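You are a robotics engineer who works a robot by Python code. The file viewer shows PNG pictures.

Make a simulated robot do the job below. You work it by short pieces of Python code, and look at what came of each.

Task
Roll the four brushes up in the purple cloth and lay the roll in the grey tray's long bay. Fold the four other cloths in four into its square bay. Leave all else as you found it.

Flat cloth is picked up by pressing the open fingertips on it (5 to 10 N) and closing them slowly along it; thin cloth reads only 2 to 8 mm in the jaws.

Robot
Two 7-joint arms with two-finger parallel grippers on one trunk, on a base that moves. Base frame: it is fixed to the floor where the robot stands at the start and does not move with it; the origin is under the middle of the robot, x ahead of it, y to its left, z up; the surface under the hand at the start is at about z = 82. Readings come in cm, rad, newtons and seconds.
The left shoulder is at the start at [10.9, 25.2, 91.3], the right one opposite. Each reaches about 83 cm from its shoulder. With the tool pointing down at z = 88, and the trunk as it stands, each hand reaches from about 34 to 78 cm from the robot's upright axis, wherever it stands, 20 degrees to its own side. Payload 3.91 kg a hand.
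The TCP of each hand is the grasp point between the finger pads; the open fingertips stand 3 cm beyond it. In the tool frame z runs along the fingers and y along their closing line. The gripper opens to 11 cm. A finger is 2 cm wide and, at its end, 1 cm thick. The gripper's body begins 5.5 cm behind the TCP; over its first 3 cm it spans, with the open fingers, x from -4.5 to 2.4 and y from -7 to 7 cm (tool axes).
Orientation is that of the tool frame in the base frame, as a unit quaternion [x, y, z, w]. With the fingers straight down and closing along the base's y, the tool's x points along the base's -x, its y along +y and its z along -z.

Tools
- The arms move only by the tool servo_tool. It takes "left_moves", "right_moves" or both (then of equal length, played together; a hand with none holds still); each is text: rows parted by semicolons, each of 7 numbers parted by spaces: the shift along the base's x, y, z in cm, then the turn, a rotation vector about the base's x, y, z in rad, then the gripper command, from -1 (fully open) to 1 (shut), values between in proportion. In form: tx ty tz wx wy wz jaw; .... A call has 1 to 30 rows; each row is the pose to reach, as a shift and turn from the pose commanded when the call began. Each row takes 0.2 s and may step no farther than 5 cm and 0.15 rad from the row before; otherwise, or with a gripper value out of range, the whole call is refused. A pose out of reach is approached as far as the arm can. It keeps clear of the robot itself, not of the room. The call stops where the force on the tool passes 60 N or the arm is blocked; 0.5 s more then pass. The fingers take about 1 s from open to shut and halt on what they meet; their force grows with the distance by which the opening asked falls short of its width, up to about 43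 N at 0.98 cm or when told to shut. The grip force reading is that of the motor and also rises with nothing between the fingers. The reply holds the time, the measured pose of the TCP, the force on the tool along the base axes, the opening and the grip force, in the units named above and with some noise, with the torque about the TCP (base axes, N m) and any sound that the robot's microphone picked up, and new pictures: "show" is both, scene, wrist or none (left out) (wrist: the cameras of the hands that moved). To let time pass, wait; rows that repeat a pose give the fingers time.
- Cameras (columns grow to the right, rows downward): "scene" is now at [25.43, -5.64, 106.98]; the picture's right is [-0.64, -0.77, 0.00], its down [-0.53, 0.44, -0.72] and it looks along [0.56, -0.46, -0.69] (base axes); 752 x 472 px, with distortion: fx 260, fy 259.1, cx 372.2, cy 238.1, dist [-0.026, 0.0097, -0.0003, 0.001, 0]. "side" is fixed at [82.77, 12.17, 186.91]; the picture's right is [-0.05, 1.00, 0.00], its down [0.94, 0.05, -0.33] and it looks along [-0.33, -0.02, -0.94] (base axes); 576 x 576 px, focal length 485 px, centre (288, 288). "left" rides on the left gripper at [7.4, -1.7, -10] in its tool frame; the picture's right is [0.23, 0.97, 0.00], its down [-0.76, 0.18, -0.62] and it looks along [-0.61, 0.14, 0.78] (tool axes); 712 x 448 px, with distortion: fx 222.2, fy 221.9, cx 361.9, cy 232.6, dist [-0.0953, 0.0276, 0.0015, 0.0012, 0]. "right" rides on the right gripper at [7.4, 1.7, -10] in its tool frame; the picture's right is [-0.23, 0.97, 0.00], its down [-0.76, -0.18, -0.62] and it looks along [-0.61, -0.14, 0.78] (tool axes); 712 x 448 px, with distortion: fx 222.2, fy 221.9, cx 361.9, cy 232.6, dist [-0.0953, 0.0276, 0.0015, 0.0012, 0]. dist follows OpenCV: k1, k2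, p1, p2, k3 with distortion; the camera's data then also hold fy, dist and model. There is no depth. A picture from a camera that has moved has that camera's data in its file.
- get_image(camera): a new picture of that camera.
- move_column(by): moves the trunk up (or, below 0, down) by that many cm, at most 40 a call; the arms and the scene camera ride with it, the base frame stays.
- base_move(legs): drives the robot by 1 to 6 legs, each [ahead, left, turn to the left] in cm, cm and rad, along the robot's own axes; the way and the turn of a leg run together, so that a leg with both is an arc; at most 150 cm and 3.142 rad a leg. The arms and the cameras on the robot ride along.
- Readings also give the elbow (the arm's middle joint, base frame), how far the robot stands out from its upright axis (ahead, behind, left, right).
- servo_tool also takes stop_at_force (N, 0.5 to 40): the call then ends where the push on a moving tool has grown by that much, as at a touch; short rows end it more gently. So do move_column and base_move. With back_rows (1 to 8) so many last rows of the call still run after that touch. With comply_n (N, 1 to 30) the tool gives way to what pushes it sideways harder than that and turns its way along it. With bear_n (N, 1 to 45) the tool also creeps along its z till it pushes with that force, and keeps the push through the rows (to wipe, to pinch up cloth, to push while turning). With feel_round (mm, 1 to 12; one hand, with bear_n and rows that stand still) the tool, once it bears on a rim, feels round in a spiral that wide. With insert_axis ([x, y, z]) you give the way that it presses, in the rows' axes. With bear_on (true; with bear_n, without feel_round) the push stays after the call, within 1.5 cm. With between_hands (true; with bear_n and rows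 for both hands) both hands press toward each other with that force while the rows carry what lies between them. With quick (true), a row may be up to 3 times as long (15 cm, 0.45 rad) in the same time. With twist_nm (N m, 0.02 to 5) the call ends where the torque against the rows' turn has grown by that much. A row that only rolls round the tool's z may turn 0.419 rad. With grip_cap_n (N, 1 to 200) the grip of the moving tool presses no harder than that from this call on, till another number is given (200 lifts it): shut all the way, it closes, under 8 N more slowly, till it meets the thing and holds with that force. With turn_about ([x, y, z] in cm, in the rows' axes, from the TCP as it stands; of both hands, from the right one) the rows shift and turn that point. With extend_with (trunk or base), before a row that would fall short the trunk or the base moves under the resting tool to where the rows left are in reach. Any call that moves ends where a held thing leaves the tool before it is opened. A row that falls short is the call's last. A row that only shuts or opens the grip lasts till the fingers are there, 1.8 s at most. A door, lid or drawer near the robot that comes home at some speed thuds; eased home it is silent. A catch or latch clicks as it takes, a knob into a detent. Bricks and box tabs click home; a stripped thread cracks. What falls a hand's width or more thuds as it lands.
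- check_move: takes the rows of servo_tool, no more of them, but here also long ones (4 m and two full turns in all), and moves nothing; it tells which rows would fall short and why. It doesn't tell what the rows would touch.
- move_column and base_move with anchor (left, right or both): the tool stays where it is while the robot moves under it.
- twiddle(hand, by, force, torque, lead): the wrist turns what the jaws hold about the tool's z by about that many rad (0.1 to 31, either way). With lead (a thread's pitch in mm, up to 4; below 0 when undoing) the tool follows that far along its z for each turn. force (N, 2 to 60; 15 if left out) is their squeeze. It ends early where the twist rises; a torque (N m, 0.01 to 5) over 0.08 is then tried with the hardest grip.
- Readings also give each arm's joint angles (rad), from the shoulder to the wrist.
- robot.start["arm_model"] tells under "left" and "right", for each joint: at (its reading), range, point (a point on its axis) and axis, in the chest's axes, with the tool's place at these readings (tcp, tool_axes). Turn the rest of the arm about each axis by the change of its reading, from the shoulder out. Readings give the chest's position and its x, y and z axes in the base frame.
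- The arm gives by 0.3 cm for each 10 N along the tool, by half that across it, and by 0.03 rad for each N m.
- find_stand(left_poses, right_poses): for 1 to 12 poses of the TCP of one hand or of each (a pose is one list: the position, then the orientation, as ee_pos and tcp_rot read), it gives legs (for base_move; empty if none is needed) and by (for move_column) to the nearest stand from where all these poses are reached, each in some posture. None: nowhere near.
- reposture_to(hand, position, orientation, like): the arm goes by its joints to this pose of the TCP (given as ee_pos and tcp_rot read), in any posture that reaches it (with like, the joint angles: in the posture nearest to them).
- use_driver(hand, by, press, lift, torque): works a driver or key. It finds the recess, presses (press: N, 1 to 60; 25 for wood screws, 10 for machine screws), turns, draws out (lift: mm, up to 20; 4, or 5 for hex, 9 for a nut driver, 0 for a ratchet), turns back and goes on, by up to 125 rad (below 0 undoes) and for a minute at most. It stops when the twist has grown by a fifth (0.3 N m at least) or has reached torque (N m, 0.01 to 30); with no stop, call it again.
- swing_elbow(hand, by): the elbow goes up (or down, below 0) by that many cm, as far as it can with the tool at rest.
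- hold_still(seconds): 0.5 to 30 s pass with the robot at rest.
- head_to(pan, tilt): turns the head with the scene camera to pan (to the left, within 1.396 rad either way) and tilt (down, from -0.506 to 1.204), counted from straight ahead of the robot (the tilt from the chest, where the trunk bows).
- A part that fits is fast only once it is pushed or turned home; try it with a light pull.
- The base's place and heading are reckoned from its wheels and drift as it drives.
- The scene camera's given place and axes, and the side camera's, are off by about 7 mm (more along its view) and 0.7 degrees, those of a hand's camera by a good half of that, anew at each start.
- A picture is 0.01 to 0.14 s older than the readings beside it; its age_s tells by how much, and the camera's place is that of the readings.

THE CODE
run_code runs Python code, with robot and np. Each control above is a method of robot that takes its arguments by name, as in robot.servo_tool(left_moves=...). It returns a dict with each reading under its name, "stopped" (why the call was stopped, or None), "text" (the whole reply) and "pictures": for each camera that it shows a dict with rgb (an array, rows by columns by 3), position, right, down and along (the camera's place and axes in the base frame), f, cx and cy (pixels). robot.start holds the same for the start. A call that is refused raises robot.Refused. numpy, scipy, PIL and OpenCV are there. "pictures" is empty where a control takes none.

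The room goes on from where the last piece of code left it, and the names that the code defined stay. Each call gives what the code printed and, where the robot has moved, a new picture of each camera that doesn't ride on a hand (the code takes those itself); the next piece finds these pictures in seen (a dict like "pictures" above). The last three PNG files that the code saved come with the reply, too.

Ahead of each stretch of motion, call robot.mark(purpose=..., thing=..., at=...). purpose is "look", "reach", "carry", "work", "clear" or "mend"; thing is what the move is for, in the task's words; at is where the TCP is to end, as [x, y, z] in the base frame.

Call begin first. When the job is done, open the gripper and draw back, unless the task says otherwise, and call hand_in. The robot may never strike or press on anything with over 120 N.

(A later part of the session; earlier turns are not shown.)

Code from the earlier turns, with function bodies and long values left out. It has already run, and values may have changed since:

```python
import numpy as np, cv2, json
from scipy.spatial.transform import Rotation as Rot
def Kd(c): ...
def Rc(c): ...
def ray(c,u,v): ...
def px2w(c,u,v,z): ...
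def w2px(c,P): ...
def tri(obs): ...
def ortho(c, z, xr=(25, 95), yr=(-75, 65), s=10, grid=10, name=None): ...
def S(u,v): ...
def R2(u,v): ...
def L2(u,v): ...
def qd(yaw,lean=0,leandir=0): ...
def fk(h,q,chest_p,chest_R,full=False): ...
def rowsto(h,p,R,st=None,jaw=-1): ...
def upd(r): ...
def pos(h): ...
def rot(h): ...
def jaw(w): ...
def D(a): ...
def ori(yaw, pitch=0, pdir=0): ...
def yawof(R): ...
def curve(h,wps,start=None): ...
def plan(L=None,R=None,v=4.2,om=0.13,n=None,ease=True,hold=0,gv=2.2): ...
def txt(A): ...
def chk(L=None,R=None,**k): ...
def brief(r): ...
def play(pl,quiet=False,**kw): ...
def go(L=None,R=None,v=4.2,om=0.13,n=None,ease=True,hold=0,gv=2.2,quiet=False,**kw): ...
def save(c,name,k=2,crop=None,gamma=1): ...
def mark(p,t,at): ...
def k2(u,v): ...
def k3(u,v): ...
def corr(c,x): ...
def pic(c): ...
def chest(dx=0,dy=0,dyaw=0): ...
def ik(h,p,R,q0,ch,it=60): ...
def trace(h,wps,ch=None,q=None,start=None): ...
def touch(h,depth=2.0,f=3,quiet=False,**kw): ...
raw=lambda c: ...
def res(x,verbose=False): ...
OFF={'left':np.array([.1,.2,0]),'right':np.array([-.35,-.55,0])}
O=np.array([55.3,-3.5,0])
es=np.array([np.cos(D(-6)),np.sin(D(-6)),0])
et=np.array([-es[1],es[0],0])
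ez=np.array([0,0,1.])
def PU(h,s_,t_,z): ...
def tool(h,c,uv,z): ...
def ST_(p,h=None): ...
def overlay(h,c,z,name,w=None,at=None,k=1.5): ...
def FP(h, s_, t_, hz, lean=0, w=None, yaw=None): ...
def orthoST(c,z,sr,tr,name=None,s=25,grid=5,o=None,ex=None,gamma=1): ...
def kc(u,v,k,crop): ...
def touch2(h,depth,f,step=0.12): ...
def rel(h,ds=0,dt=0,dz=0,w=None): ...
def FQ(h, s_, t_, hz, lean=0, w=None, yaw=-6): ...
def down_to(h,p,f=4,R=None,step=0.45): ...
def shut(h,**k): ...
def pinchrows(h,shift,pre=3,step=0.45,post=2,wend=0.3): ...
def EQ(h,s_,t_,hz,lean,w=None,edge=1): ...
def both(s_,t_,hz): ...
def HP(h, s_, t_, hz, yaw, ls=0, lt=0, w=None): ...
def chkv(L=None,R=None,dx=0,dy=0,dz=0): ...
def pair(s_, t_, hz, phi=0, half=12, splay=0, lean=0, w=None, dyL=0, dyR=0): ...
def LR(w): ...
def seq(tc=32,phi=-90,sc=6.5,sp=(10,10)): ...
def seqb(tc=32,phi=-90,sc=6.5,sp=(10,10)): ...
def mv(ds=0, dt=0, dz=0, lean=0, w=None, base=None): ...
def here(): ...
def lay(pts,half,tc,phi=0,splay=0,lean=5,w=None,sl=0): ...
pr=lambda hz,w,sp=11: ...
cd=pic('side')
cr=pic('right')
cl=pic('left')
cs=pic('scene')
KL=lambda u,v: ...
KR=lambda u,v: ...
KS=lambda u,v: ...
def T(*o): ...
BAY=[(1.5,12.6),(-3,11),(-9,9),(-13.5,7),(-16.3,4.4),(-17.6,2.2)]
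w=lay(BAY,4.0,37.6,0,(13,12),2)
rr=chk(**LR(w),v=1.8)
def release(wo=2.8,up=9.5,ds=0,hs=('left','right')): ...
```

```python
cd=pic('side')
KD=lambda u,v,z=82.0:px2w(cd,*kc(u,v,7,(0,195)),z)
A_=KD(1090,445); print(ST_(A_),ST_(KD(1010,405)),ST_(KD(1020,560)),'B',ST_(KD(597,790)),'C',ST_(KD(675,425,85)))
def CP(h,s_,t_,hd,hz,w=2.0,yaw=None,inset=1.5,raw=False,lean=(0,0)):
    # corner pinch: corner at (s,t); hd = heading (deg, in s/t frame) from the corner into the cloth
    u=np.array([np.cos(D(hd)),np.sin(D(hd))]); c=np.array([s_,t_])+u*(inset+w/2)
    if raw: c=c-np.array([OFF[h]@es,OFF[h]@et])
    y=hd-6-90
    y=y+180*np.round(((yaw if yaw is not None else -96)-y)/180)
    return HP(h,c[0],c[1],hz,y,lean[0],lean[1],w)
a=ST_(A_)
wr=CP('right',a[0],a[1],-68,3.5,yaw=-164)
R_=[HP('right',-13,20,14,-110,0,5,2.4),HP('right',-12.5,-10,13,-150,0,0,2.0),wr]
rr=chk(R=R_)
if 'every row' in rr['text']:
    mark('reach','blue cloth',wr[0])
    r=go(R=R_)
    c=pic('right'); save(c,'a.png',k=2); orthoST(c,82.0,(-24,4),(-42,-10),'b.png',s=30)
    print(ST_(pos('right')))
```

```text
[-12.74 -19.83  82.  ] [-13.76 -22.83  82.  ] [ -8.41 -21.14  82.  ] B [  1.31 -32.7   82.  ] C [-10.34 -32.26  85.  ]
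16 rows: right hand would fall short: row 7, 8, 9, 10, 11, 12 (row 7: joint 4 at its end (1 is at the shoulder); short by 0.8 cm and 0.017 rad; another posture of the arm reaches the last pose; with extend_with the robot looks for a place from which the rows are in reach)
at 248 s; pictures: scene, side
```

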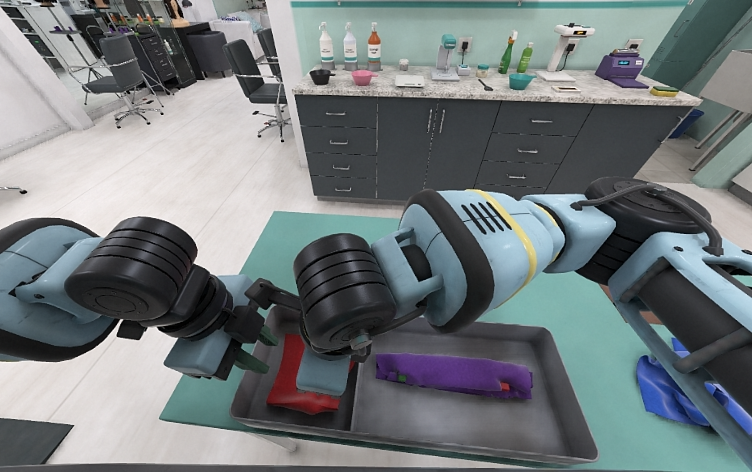

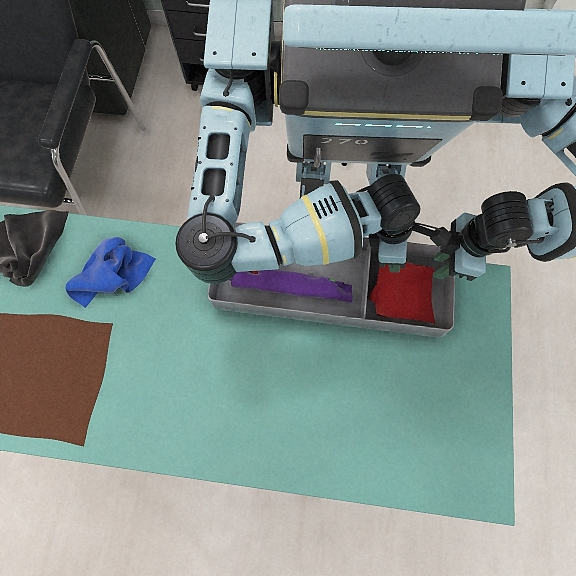

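```python
R_=[HP('right',-8,18,14,-110,0,5,2.4),HP('right',-6.5,-6,13,-145,0,0,2.0),wr]
rr=chk(R=R_)
if 'every row' in rr['text']:
    mark('reach','blue cloth',wr[0])
    r=go(R=R_)
    c=pic('right'); save(c,'a.png',k=2); orthoST(c,82.0,(-24,4),(-42,-10),'b.png',s=30)
    print(ST_(pos('right')))
```

```text
16 rows: every row is in reach
t=251.5 stopped=None
  L p=[45.02 40.92 96.78] yaw=-96.3 F=[-0.3  0.2 -0.1] w=2.77 g=0.0 q=[ 1.56  0.92 -1.19  2.45  1.46 -1.56 -0.2 ] el=[ 39.  75. 109.]
  R p=[ 40.91 -24.46  88.25] yaw=-164.0 F=[-0.1  0.2  0. ] w=1.94 g=0.1 q=[ 1.74  1.81 -1.71  2.19 -1.74  1.23  0.13] el=[ 13. -33. 118.]
  right joints allow a turn about the tool's z of: [2.793, -3.142]
[-12.12 -22.35  88.25]
at 252 s; pictures: scene, side, a.png, b.png
```

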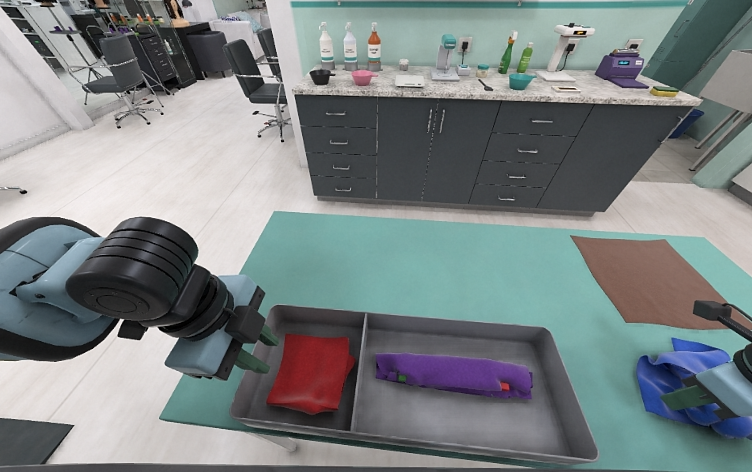

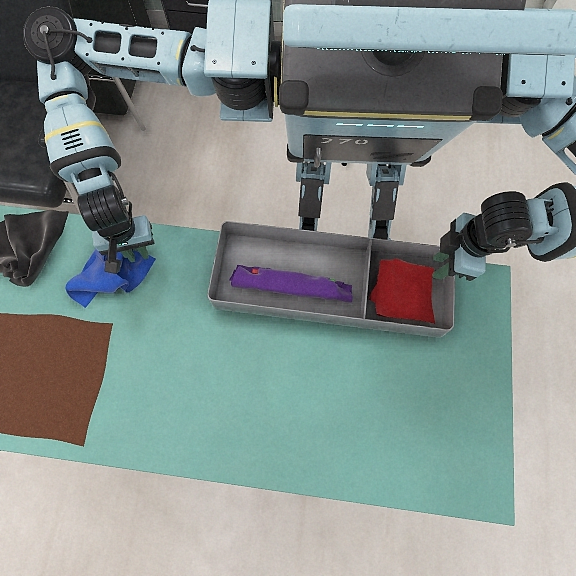

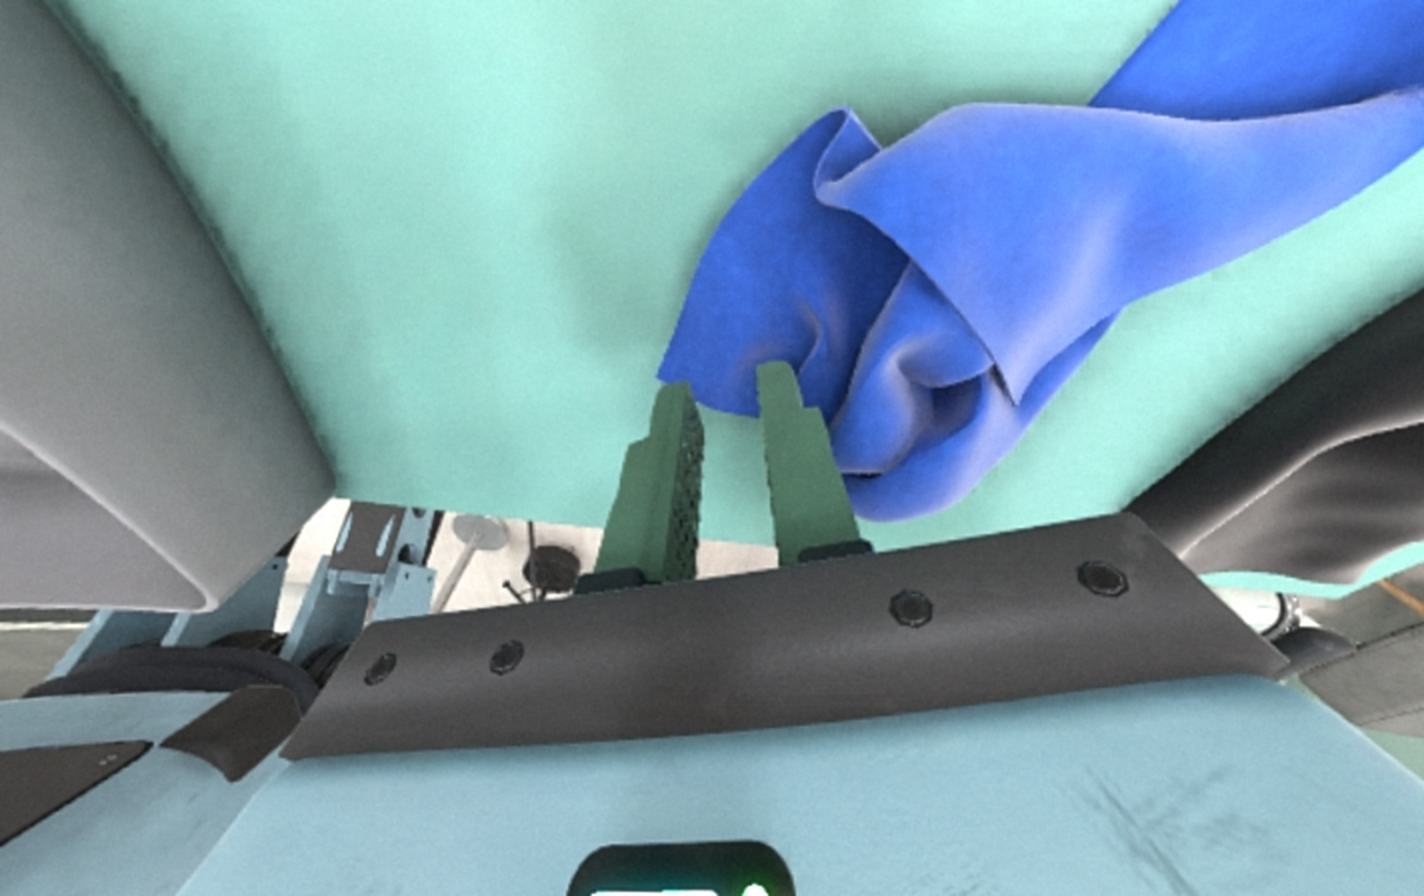

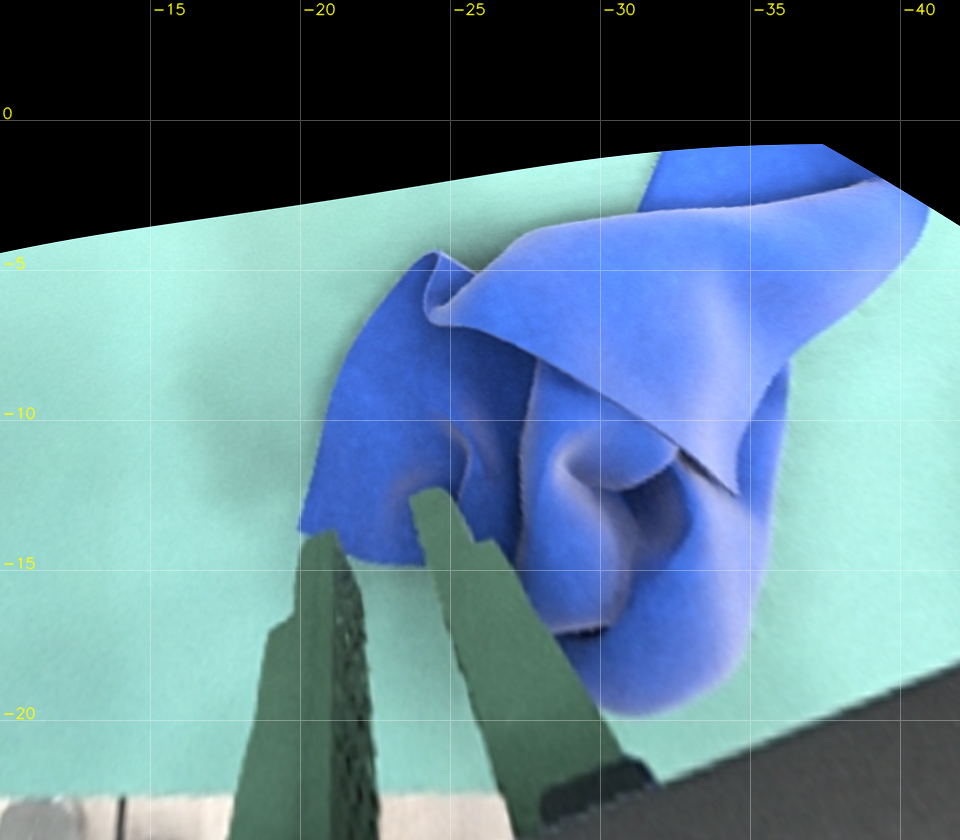

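```python
wr=CP('right',-13.7,-19.9,-66,0.45,w=2.0,yaw=-164,inset=1.4,raw=True)
mark('reach','blue cloth',wr[0])
go(R=[wr],v=1.8,quiet=True)
mark('work','blue cloth',wr[0])
r=play({'right':pinchrows('right',[0,0,0])},bear_n=7)
c=pic('right'); save(c,'a.png',k=3,crop=(200,60,520,320))
```

```text
t=255.1 stopped=None
  L p=[45.01 40.94 96.77] yaw=-96.4 F=[-0.2  0.   0.1] w=2.77 g=0.1 q=[ 1.56  0.92 -1.19  2.45  1.46 -1.56 -0.2 ] el=[ 39.  75. 109.]
  R p=[ 40.38 -24.13  85.11] yaw=-161.9 F=[ 0.7 -0.1  4.7] w=0.23 g=26.3 q=[ 1.68  1.78 -1.76  2.18 -1.81  1.14  0.13] el=[ 14. -33. 118.]
  left_mean force: [-0.17, 0.13, 0.03]
  right_mean force: [-0.43, -0.17, 6.37]
  right joints allow a turn about the tool's z of: [2.793, -3.142]
at 255 s; pictures: scene, side, a.png
```

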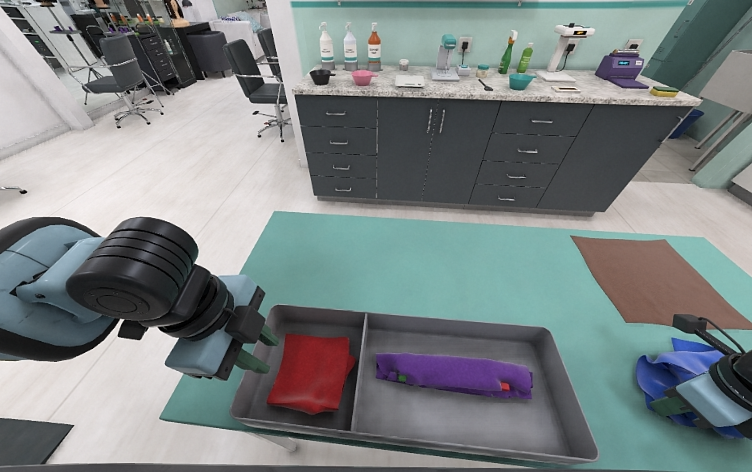

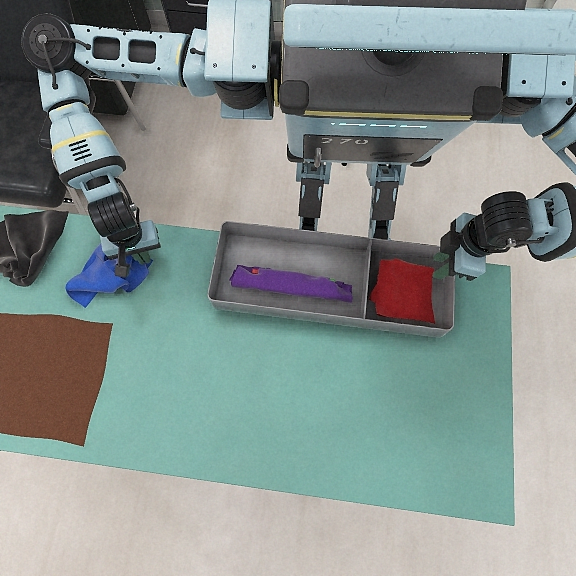

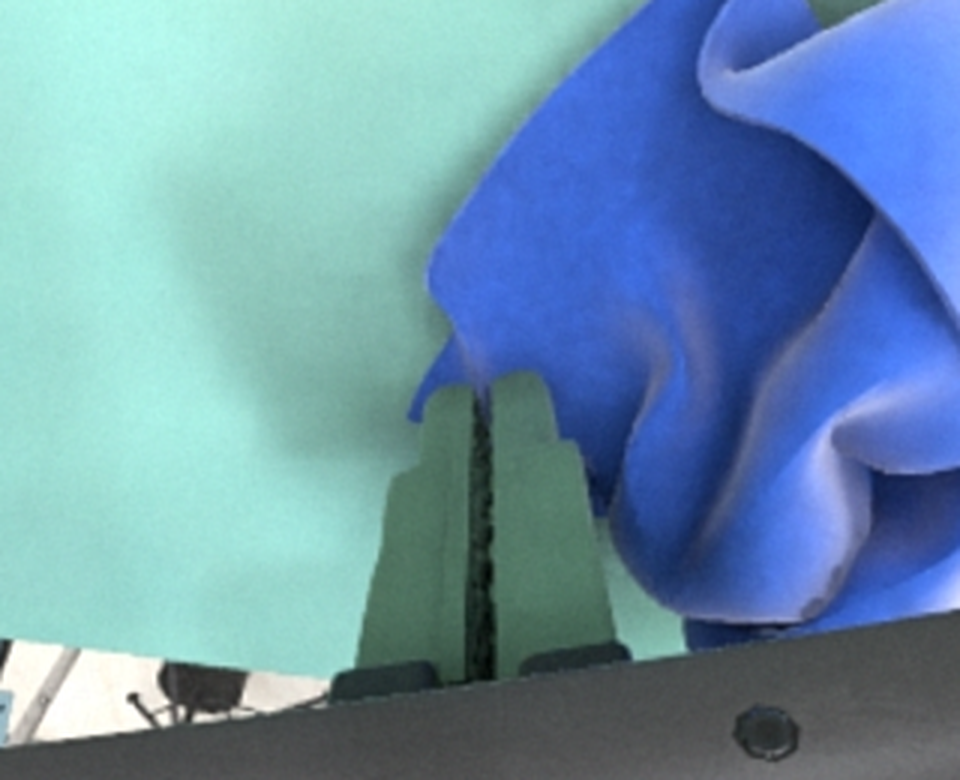

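```python
R_=[HP('right',-11,-21.5,14,-150),HP('right',-1,-16,31,-110,15,0),HP('right',8,2,37,-70,25,10),HP('right',8,20,37,-51,25,15)]
L_=[HP('left',-12,43,13,-98,3,-12),HP('left',-6,46,15,-100,5,-15),HP('left',2,47,15,-102,5,-20),HP('left',6,46,15,-105,5,-25)]
rr=chk(L=L_,R=R_)
if 'every row' in rr['text']:
    mark('carry','blue cloth',R_[-1][0])
    r=go(L=L_,R=R_)
    save(pic('left'),'a.png',k=2,gamma=.8); save(pic('right'),'b.png',k=2); save(pic('scene'),'c.png',k=3,crop=(280,50,580,340),gamma=.8)
```

```text
21 rows: every row is in reach
t=259.8 stopped=None
  L p=[66.   43.67 99.35] yaw=-106.6 F=[ 0.  -0.2  0.1] w=2.77 g=0.0 q=[ 1.62  0.77 -1.08  1.68  1.6  -1.47 -0.99] el=[ 43.  71. 109.]
  R p=[ 63.65  14.68 121.23] yaw=-52.8 F=[-0.8 -0.6 -0.2] w=0.23 g=26.7 q=[ 2.17  0.56 -1.16  1.83 -1.67  1.68 -0.99] el=[ 47. -16. 124.]
  left joints allow a turn about the tool's z of: [1.92, -4.014]
  right joints allow a turn about the tool's z of: [4.014, -1.92]
at 261 s; pictures: scene, side, a.png, b.png, c.png
```

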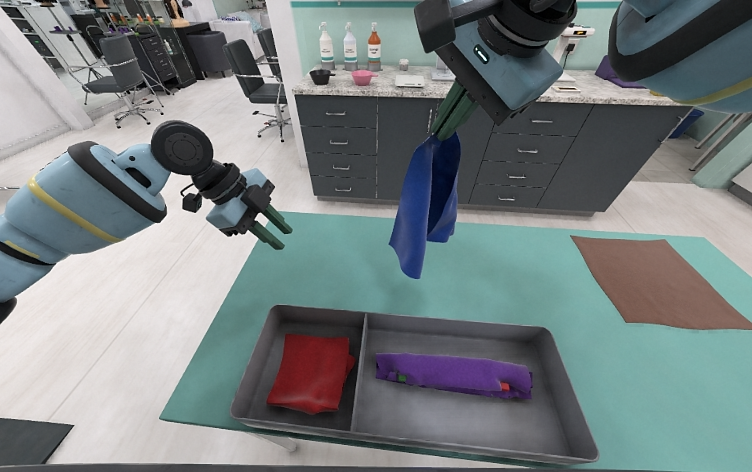

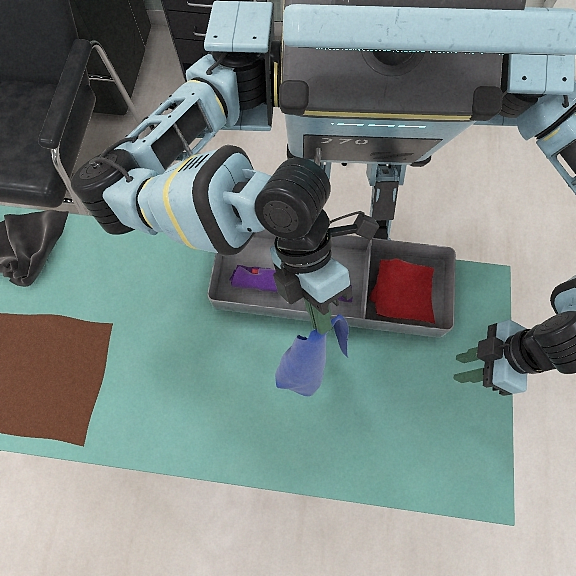

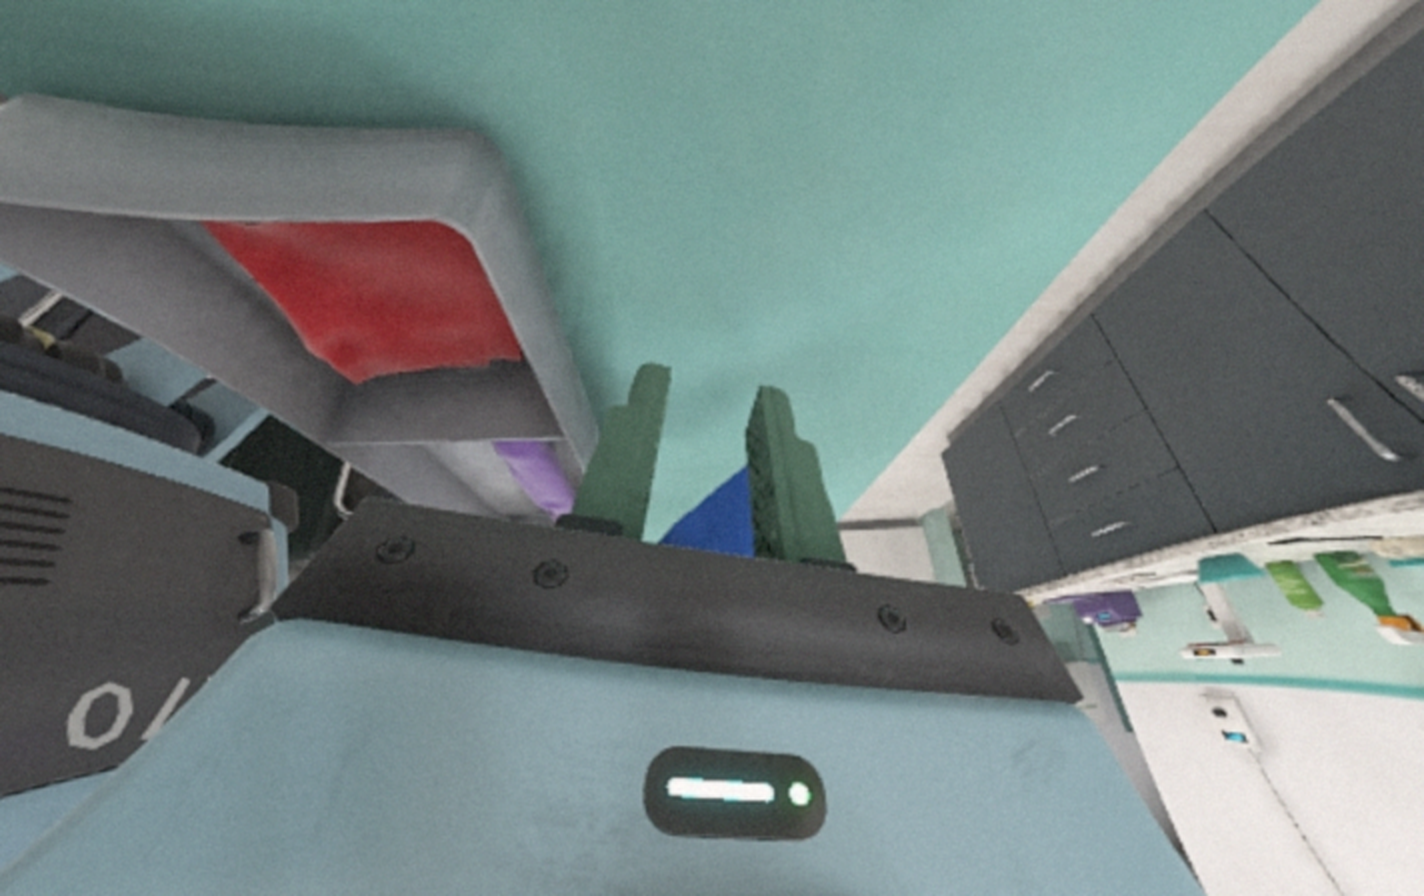

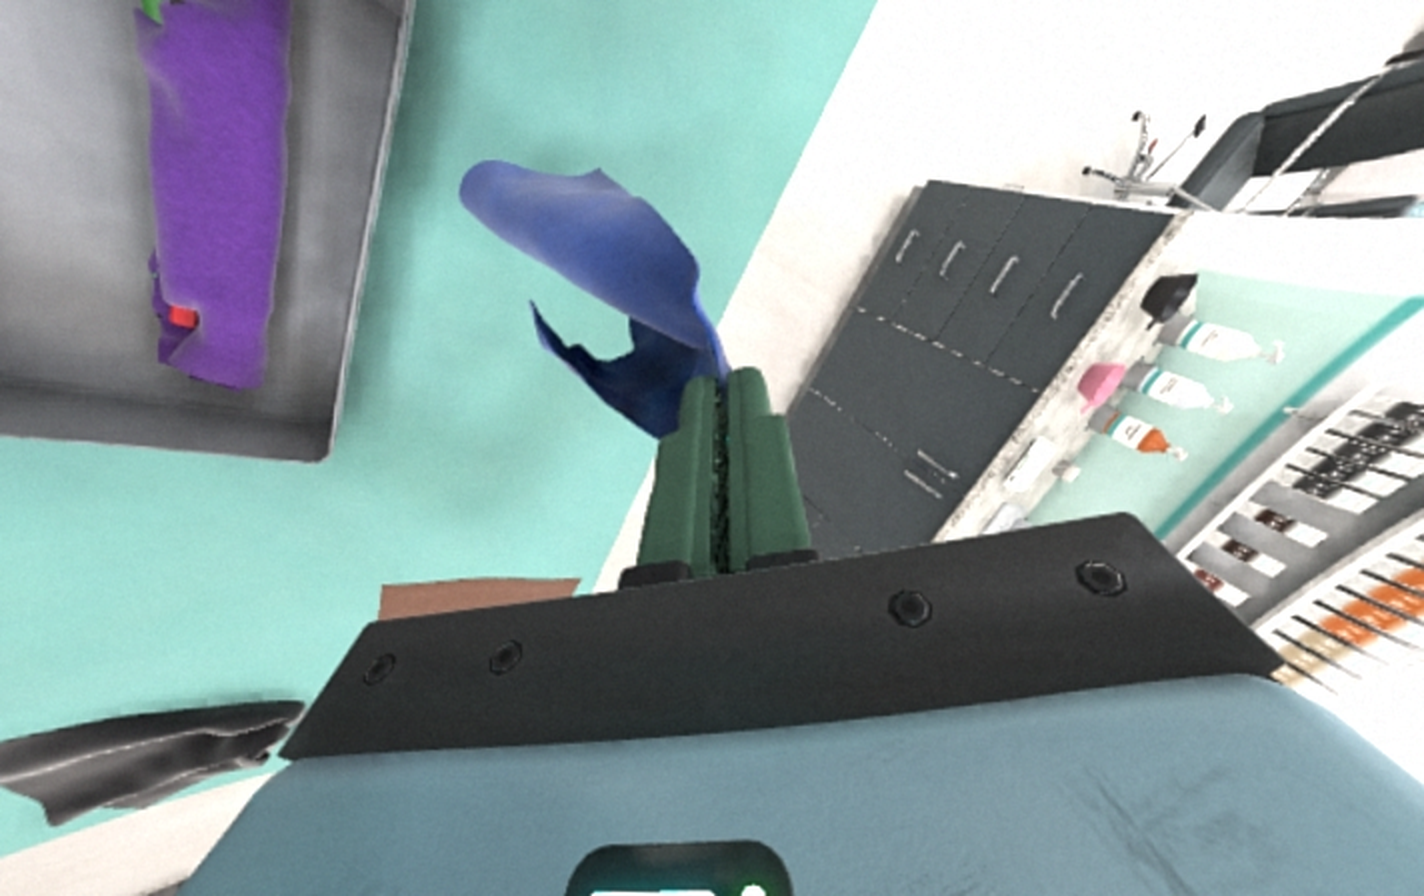

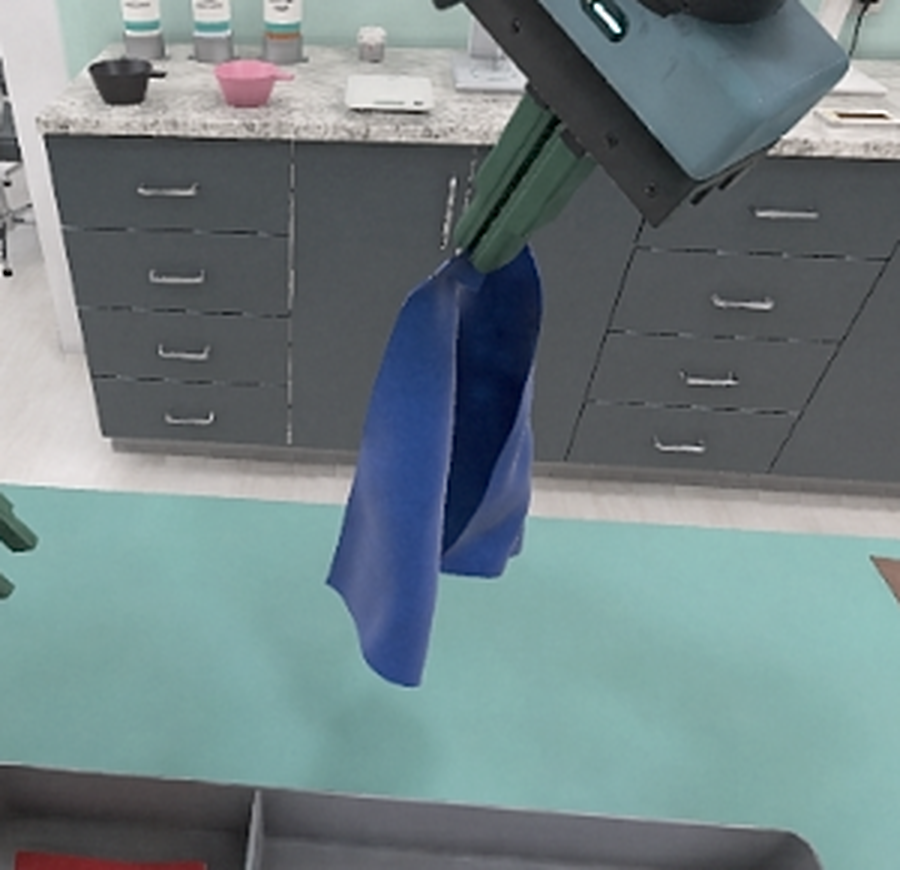

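```python
cd=pic('side'); cr=pic('right'); cl=pic('left'); cs=pic('scene')
KS=lambda u,v:(cs,*kc(u,v,3,(280,50))); KR=lambda u,v:(cr,*k2(u,v))
print('C',T(KS(329,582),KR(600,168)),T(KS(329,582),(cd,347,357)),T(KS(329,582),KR(600,168),(cd,347,357)))
print('flute',T(KS(405,686),KR(470,172)))
print('D',T(KS(440,574),KR(531,300)),T(KS(500,576),KR(531,300)))
print(ST_(pos('right')+rot('right').apply([0,0,3])))
save(cd,'a.png',k=8,crop=(255,295,375,410),gamma=.7); save(cs,'b.png',k=6,crop=(360,120,490,290),gamma=.6); save(cr,'c.png',k=6,crop=(210,60,400,240),gamma=.7)
```

```text
C (array([ 8.1, 25.6, 96. ]), [0.25, 0.25]) (array([ 6.9, 25.7, 97.3]), [0.1, 0.1]) (array([ 7.2, 25.6, 97.3]), [0.35, 0.56, 0.28])
flute (array([ 1.3, 21.1, 94.6]), [0.39, 0.39])
D (array([  5.6,  18. , 100.5]), [1.36, 1.36]) (array([  5.8,  16.1, 100.1]), [0.36, 0.36])
[  7.67  19.7  118.61]
at 265 s; pictures: a.png, b.png, c.png
```

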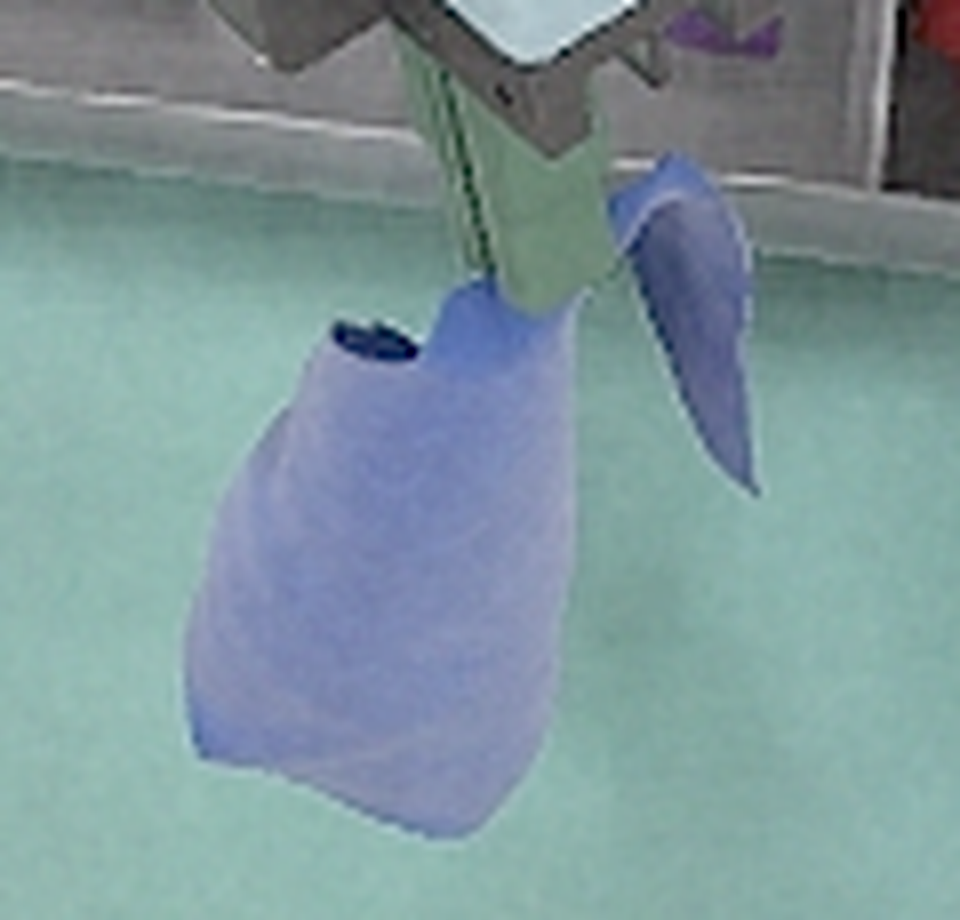

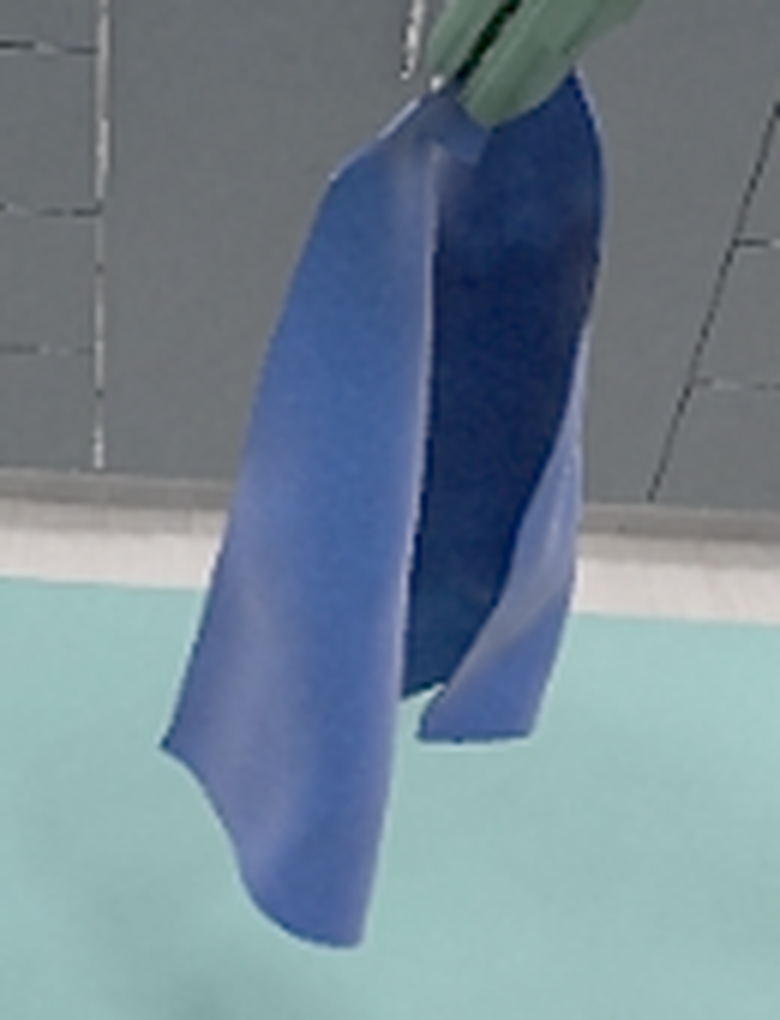

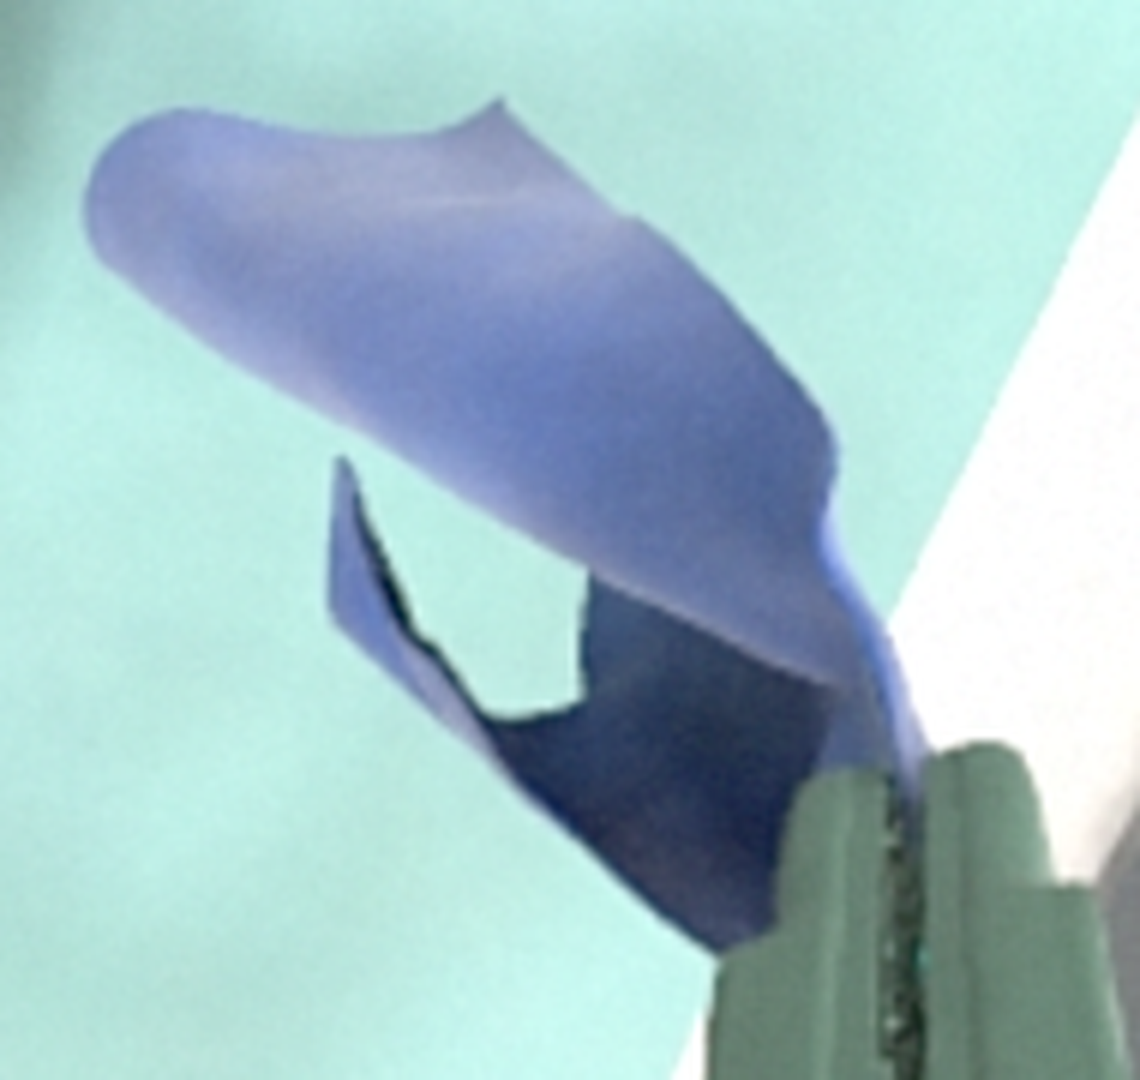

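```python
def tip(h): return pos(h)+rot(h).apply([0,0,3])
def W3(s_,t_,z): return O+s_*es+t_*et+z*ez
def AP(p,hd,down,w,back=0):
    # fingertips at world point p, fingers pointing along heading hd (s/t frame), 'down' deg below level, closing level
    R=ori(hd-6,90-down,hd-6); return (np.array(p)-R.apply([0,0,3+back]),R,w)
Rr=Rot.from_rotvec([0,0,D(55)])*rot('right'); tr=W3(11,20,119.6)
wr=(tr-Rr.apply([0,0,3]),Rr,None)
Cp=W3(5.8,22.9,98.2)
wl=AP(Cp,-105,15,3.2,back=6)
print(wl[1].apply([0,1,0]),wl[1].apply([1,0,0]))
rr=chk(L=[wl],R=[wr],om=.1)
if 'every row' in rr['text']:
    mark('reach','blue cloth',wl[0])
    r=go(L=[wl],R=[wr],om=.1)
    import time; time.sleep(2)
    cd=pic('side'); cr=pic('right'); cl=pic('left'); cs=pic('scene')
    save(cl,'a.png',k=2,gamma=.8); save(cd,'b.png',k=6,crop=(270,300,430,430),gamma=.7); save(cs,'c.png',k=4,crop=(280,110,500,310),gamma=.7)
```

```text
[ 0.93 -0.36  0.  ] [ 0.09  0.24 -0.97]
11 rows: every row is in reach
t=269.2 stopped=None
  L p=[ 66.59  26.79 100.61] yaw=-112.3 F=[-0.1 -0.8  1.8] w=3.08 g=0.1 q=[ 1.42  0.33 -0.87  1.18  2.15 -1.41 -1.33] el=[ 46.  59. 102.]
  R p=[ 68.05  13.82 122.15] yaw=2.5 F=[-1.  -0.1 -0.4] w=0.23 g=26.3 q=[ 2.08  0.49 -1.03  1.38 -1.36  1.71 -2.22] el=[ 48. -13. 122.]
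  left joints allow a turn about the tool's z of: [1.745, -4.538]
  right joints allow a turn about the tool's z of: [5.76, -0.698]
at 271 s; pictures: scene, side, a.png, b.png, c.png
```

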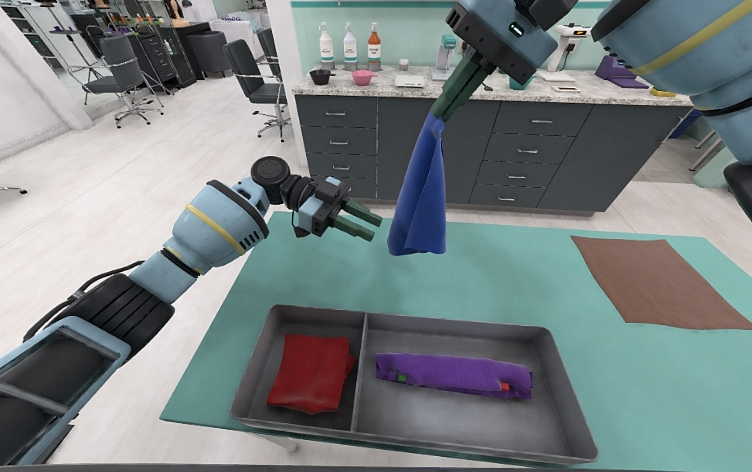

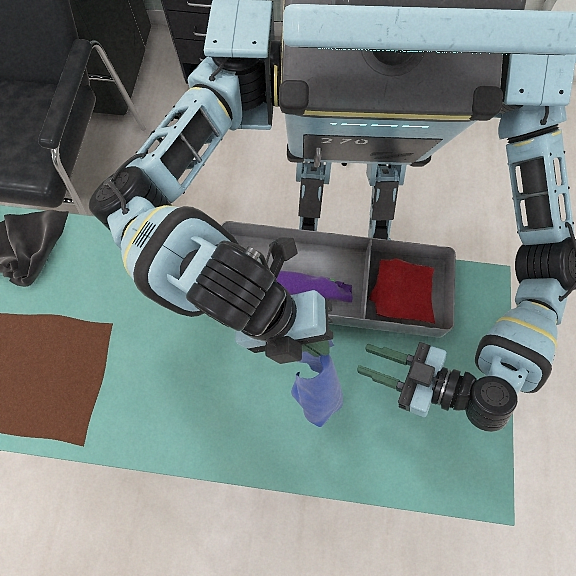

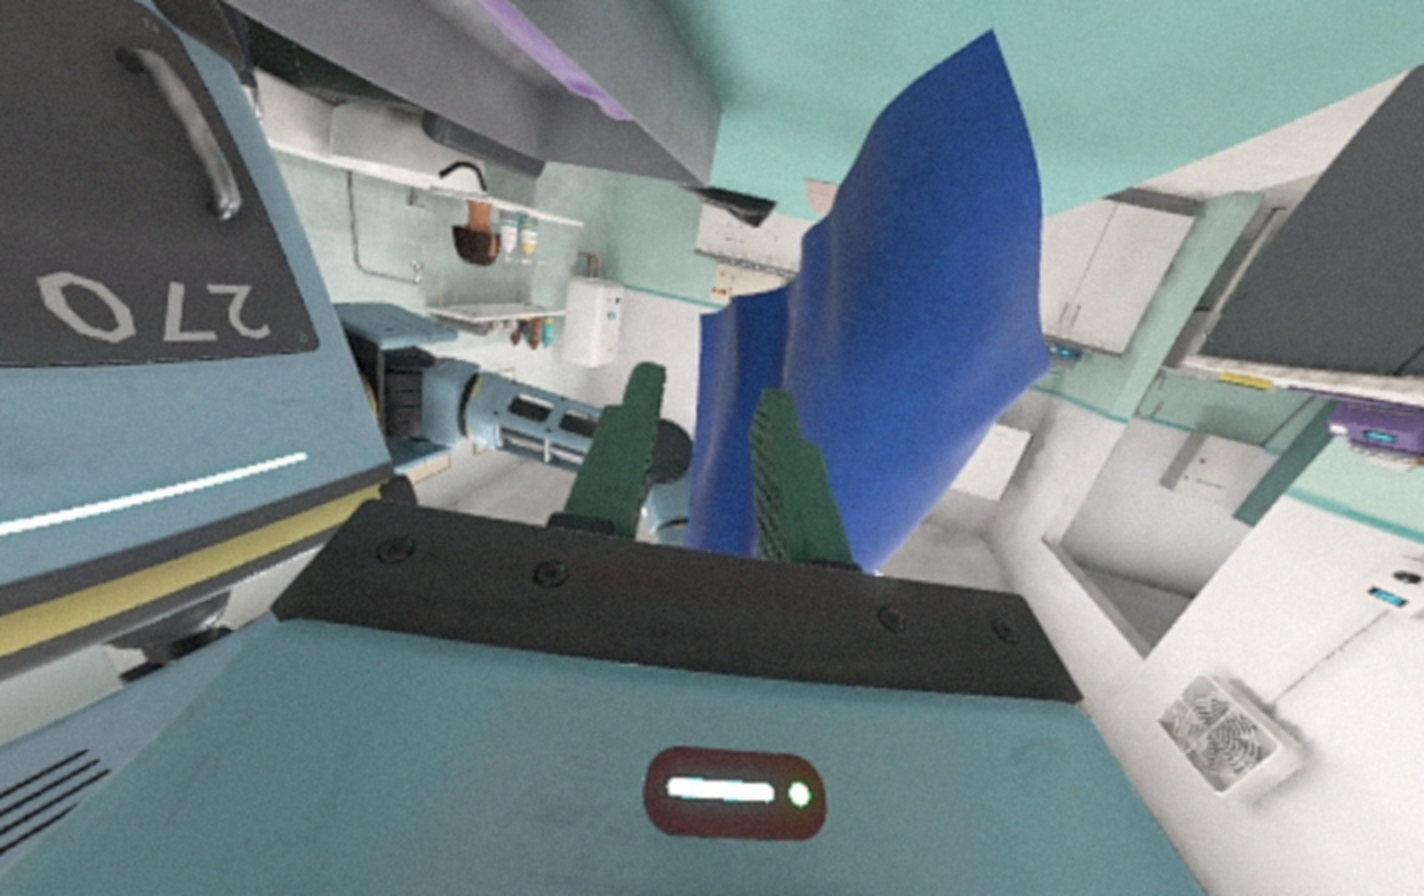

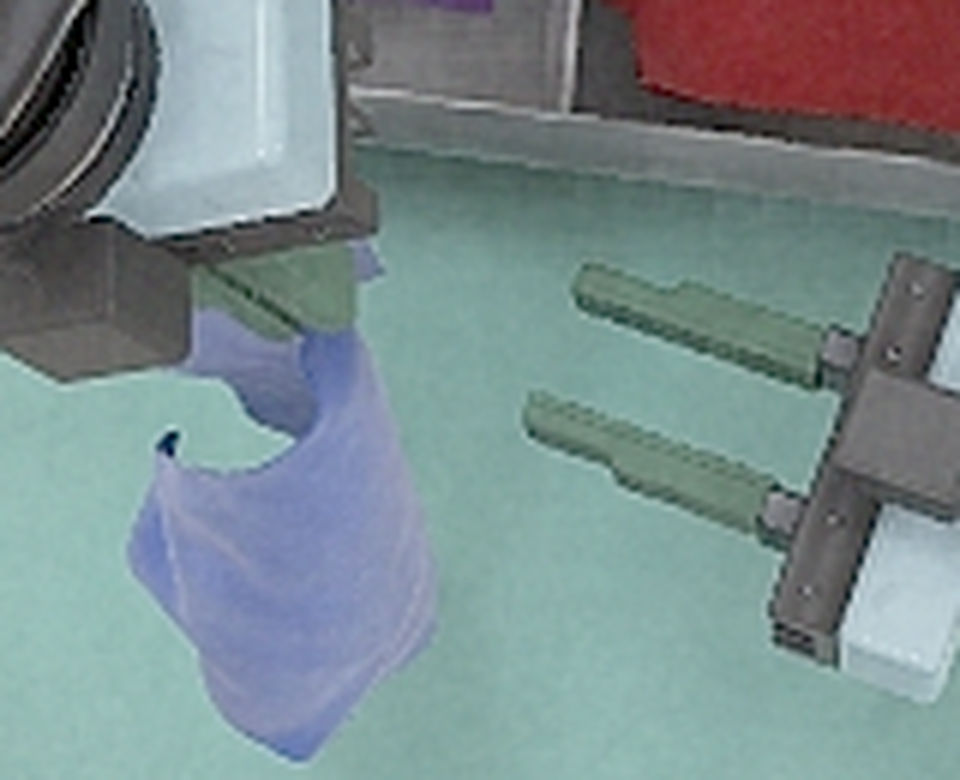

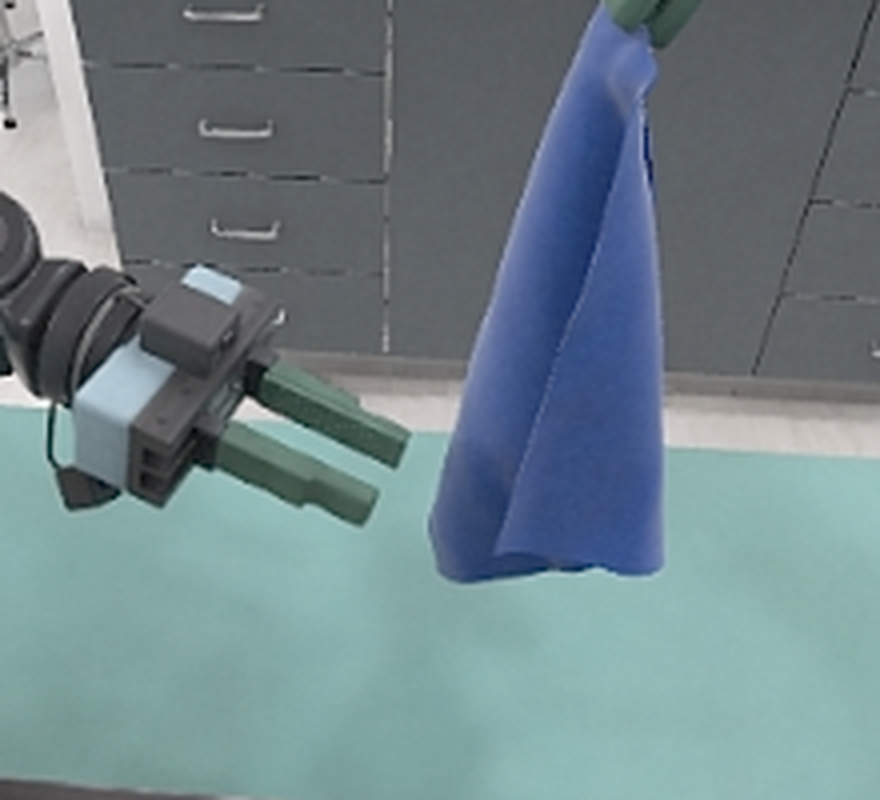

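```python
cd=pic('side'); cr=pic('right'); cl=pic('left'); cs=pic('scene')
KS=lambda u,v:(cs,*kc(u,v,4,(280,110))); KL=lambda u,v:(cl,*k2(u,v)); KD=lambda u,v:(cd,*kc(u,v,6,(270,300)))
print('C',T(KS(494,553),KL(700,314)),T(KS(494,553),KD(385,272)),T(KL(700,314),KD(385,272)))
print('near fingertip',T(KS(370,507),KD(578,281)),'far',T(KS(403,449),KD(528,411)))
print('told tips',[ST_(pos('left')+rot('left').apply([0,y,3])) for y in(-2.05,2.05)])
print('hem',T(KS(560,350),KL(694,480)))
save(cl,'a.png',k=5,crop=(290,110,460,290),gamma=.7); save(cr,'b.png',k=4,crop=(180,40,460,260),gamma=.8); save(cs,'c.png',k=4,crop=(280,110,500,310),gamma=.7)
```

```text
C (array([ 5.3, 23.2, 97.8]), [0.31, 0.31]) (array([ 5.3, 23.1, 98.2]), [0.17, 0.17]) (array([ 5.1, 22.9, 97.6]), [0.07, 0.07])
near fingertip (array([  5.2,  28.7, 100.6]), [0.22, 0.22]) far (array([  9.3,  27.6, 100.6]), [0.2, 0.2])
told tips [array([ 5.34, 29.03, 99.83]), array([ 9.3 , 27.97, 99.85])]
hem (array([  6.6,  21.2, 107.4]), [1.24, 1.24])
at 271 s; pictures: a.png, b.png, c.png
```

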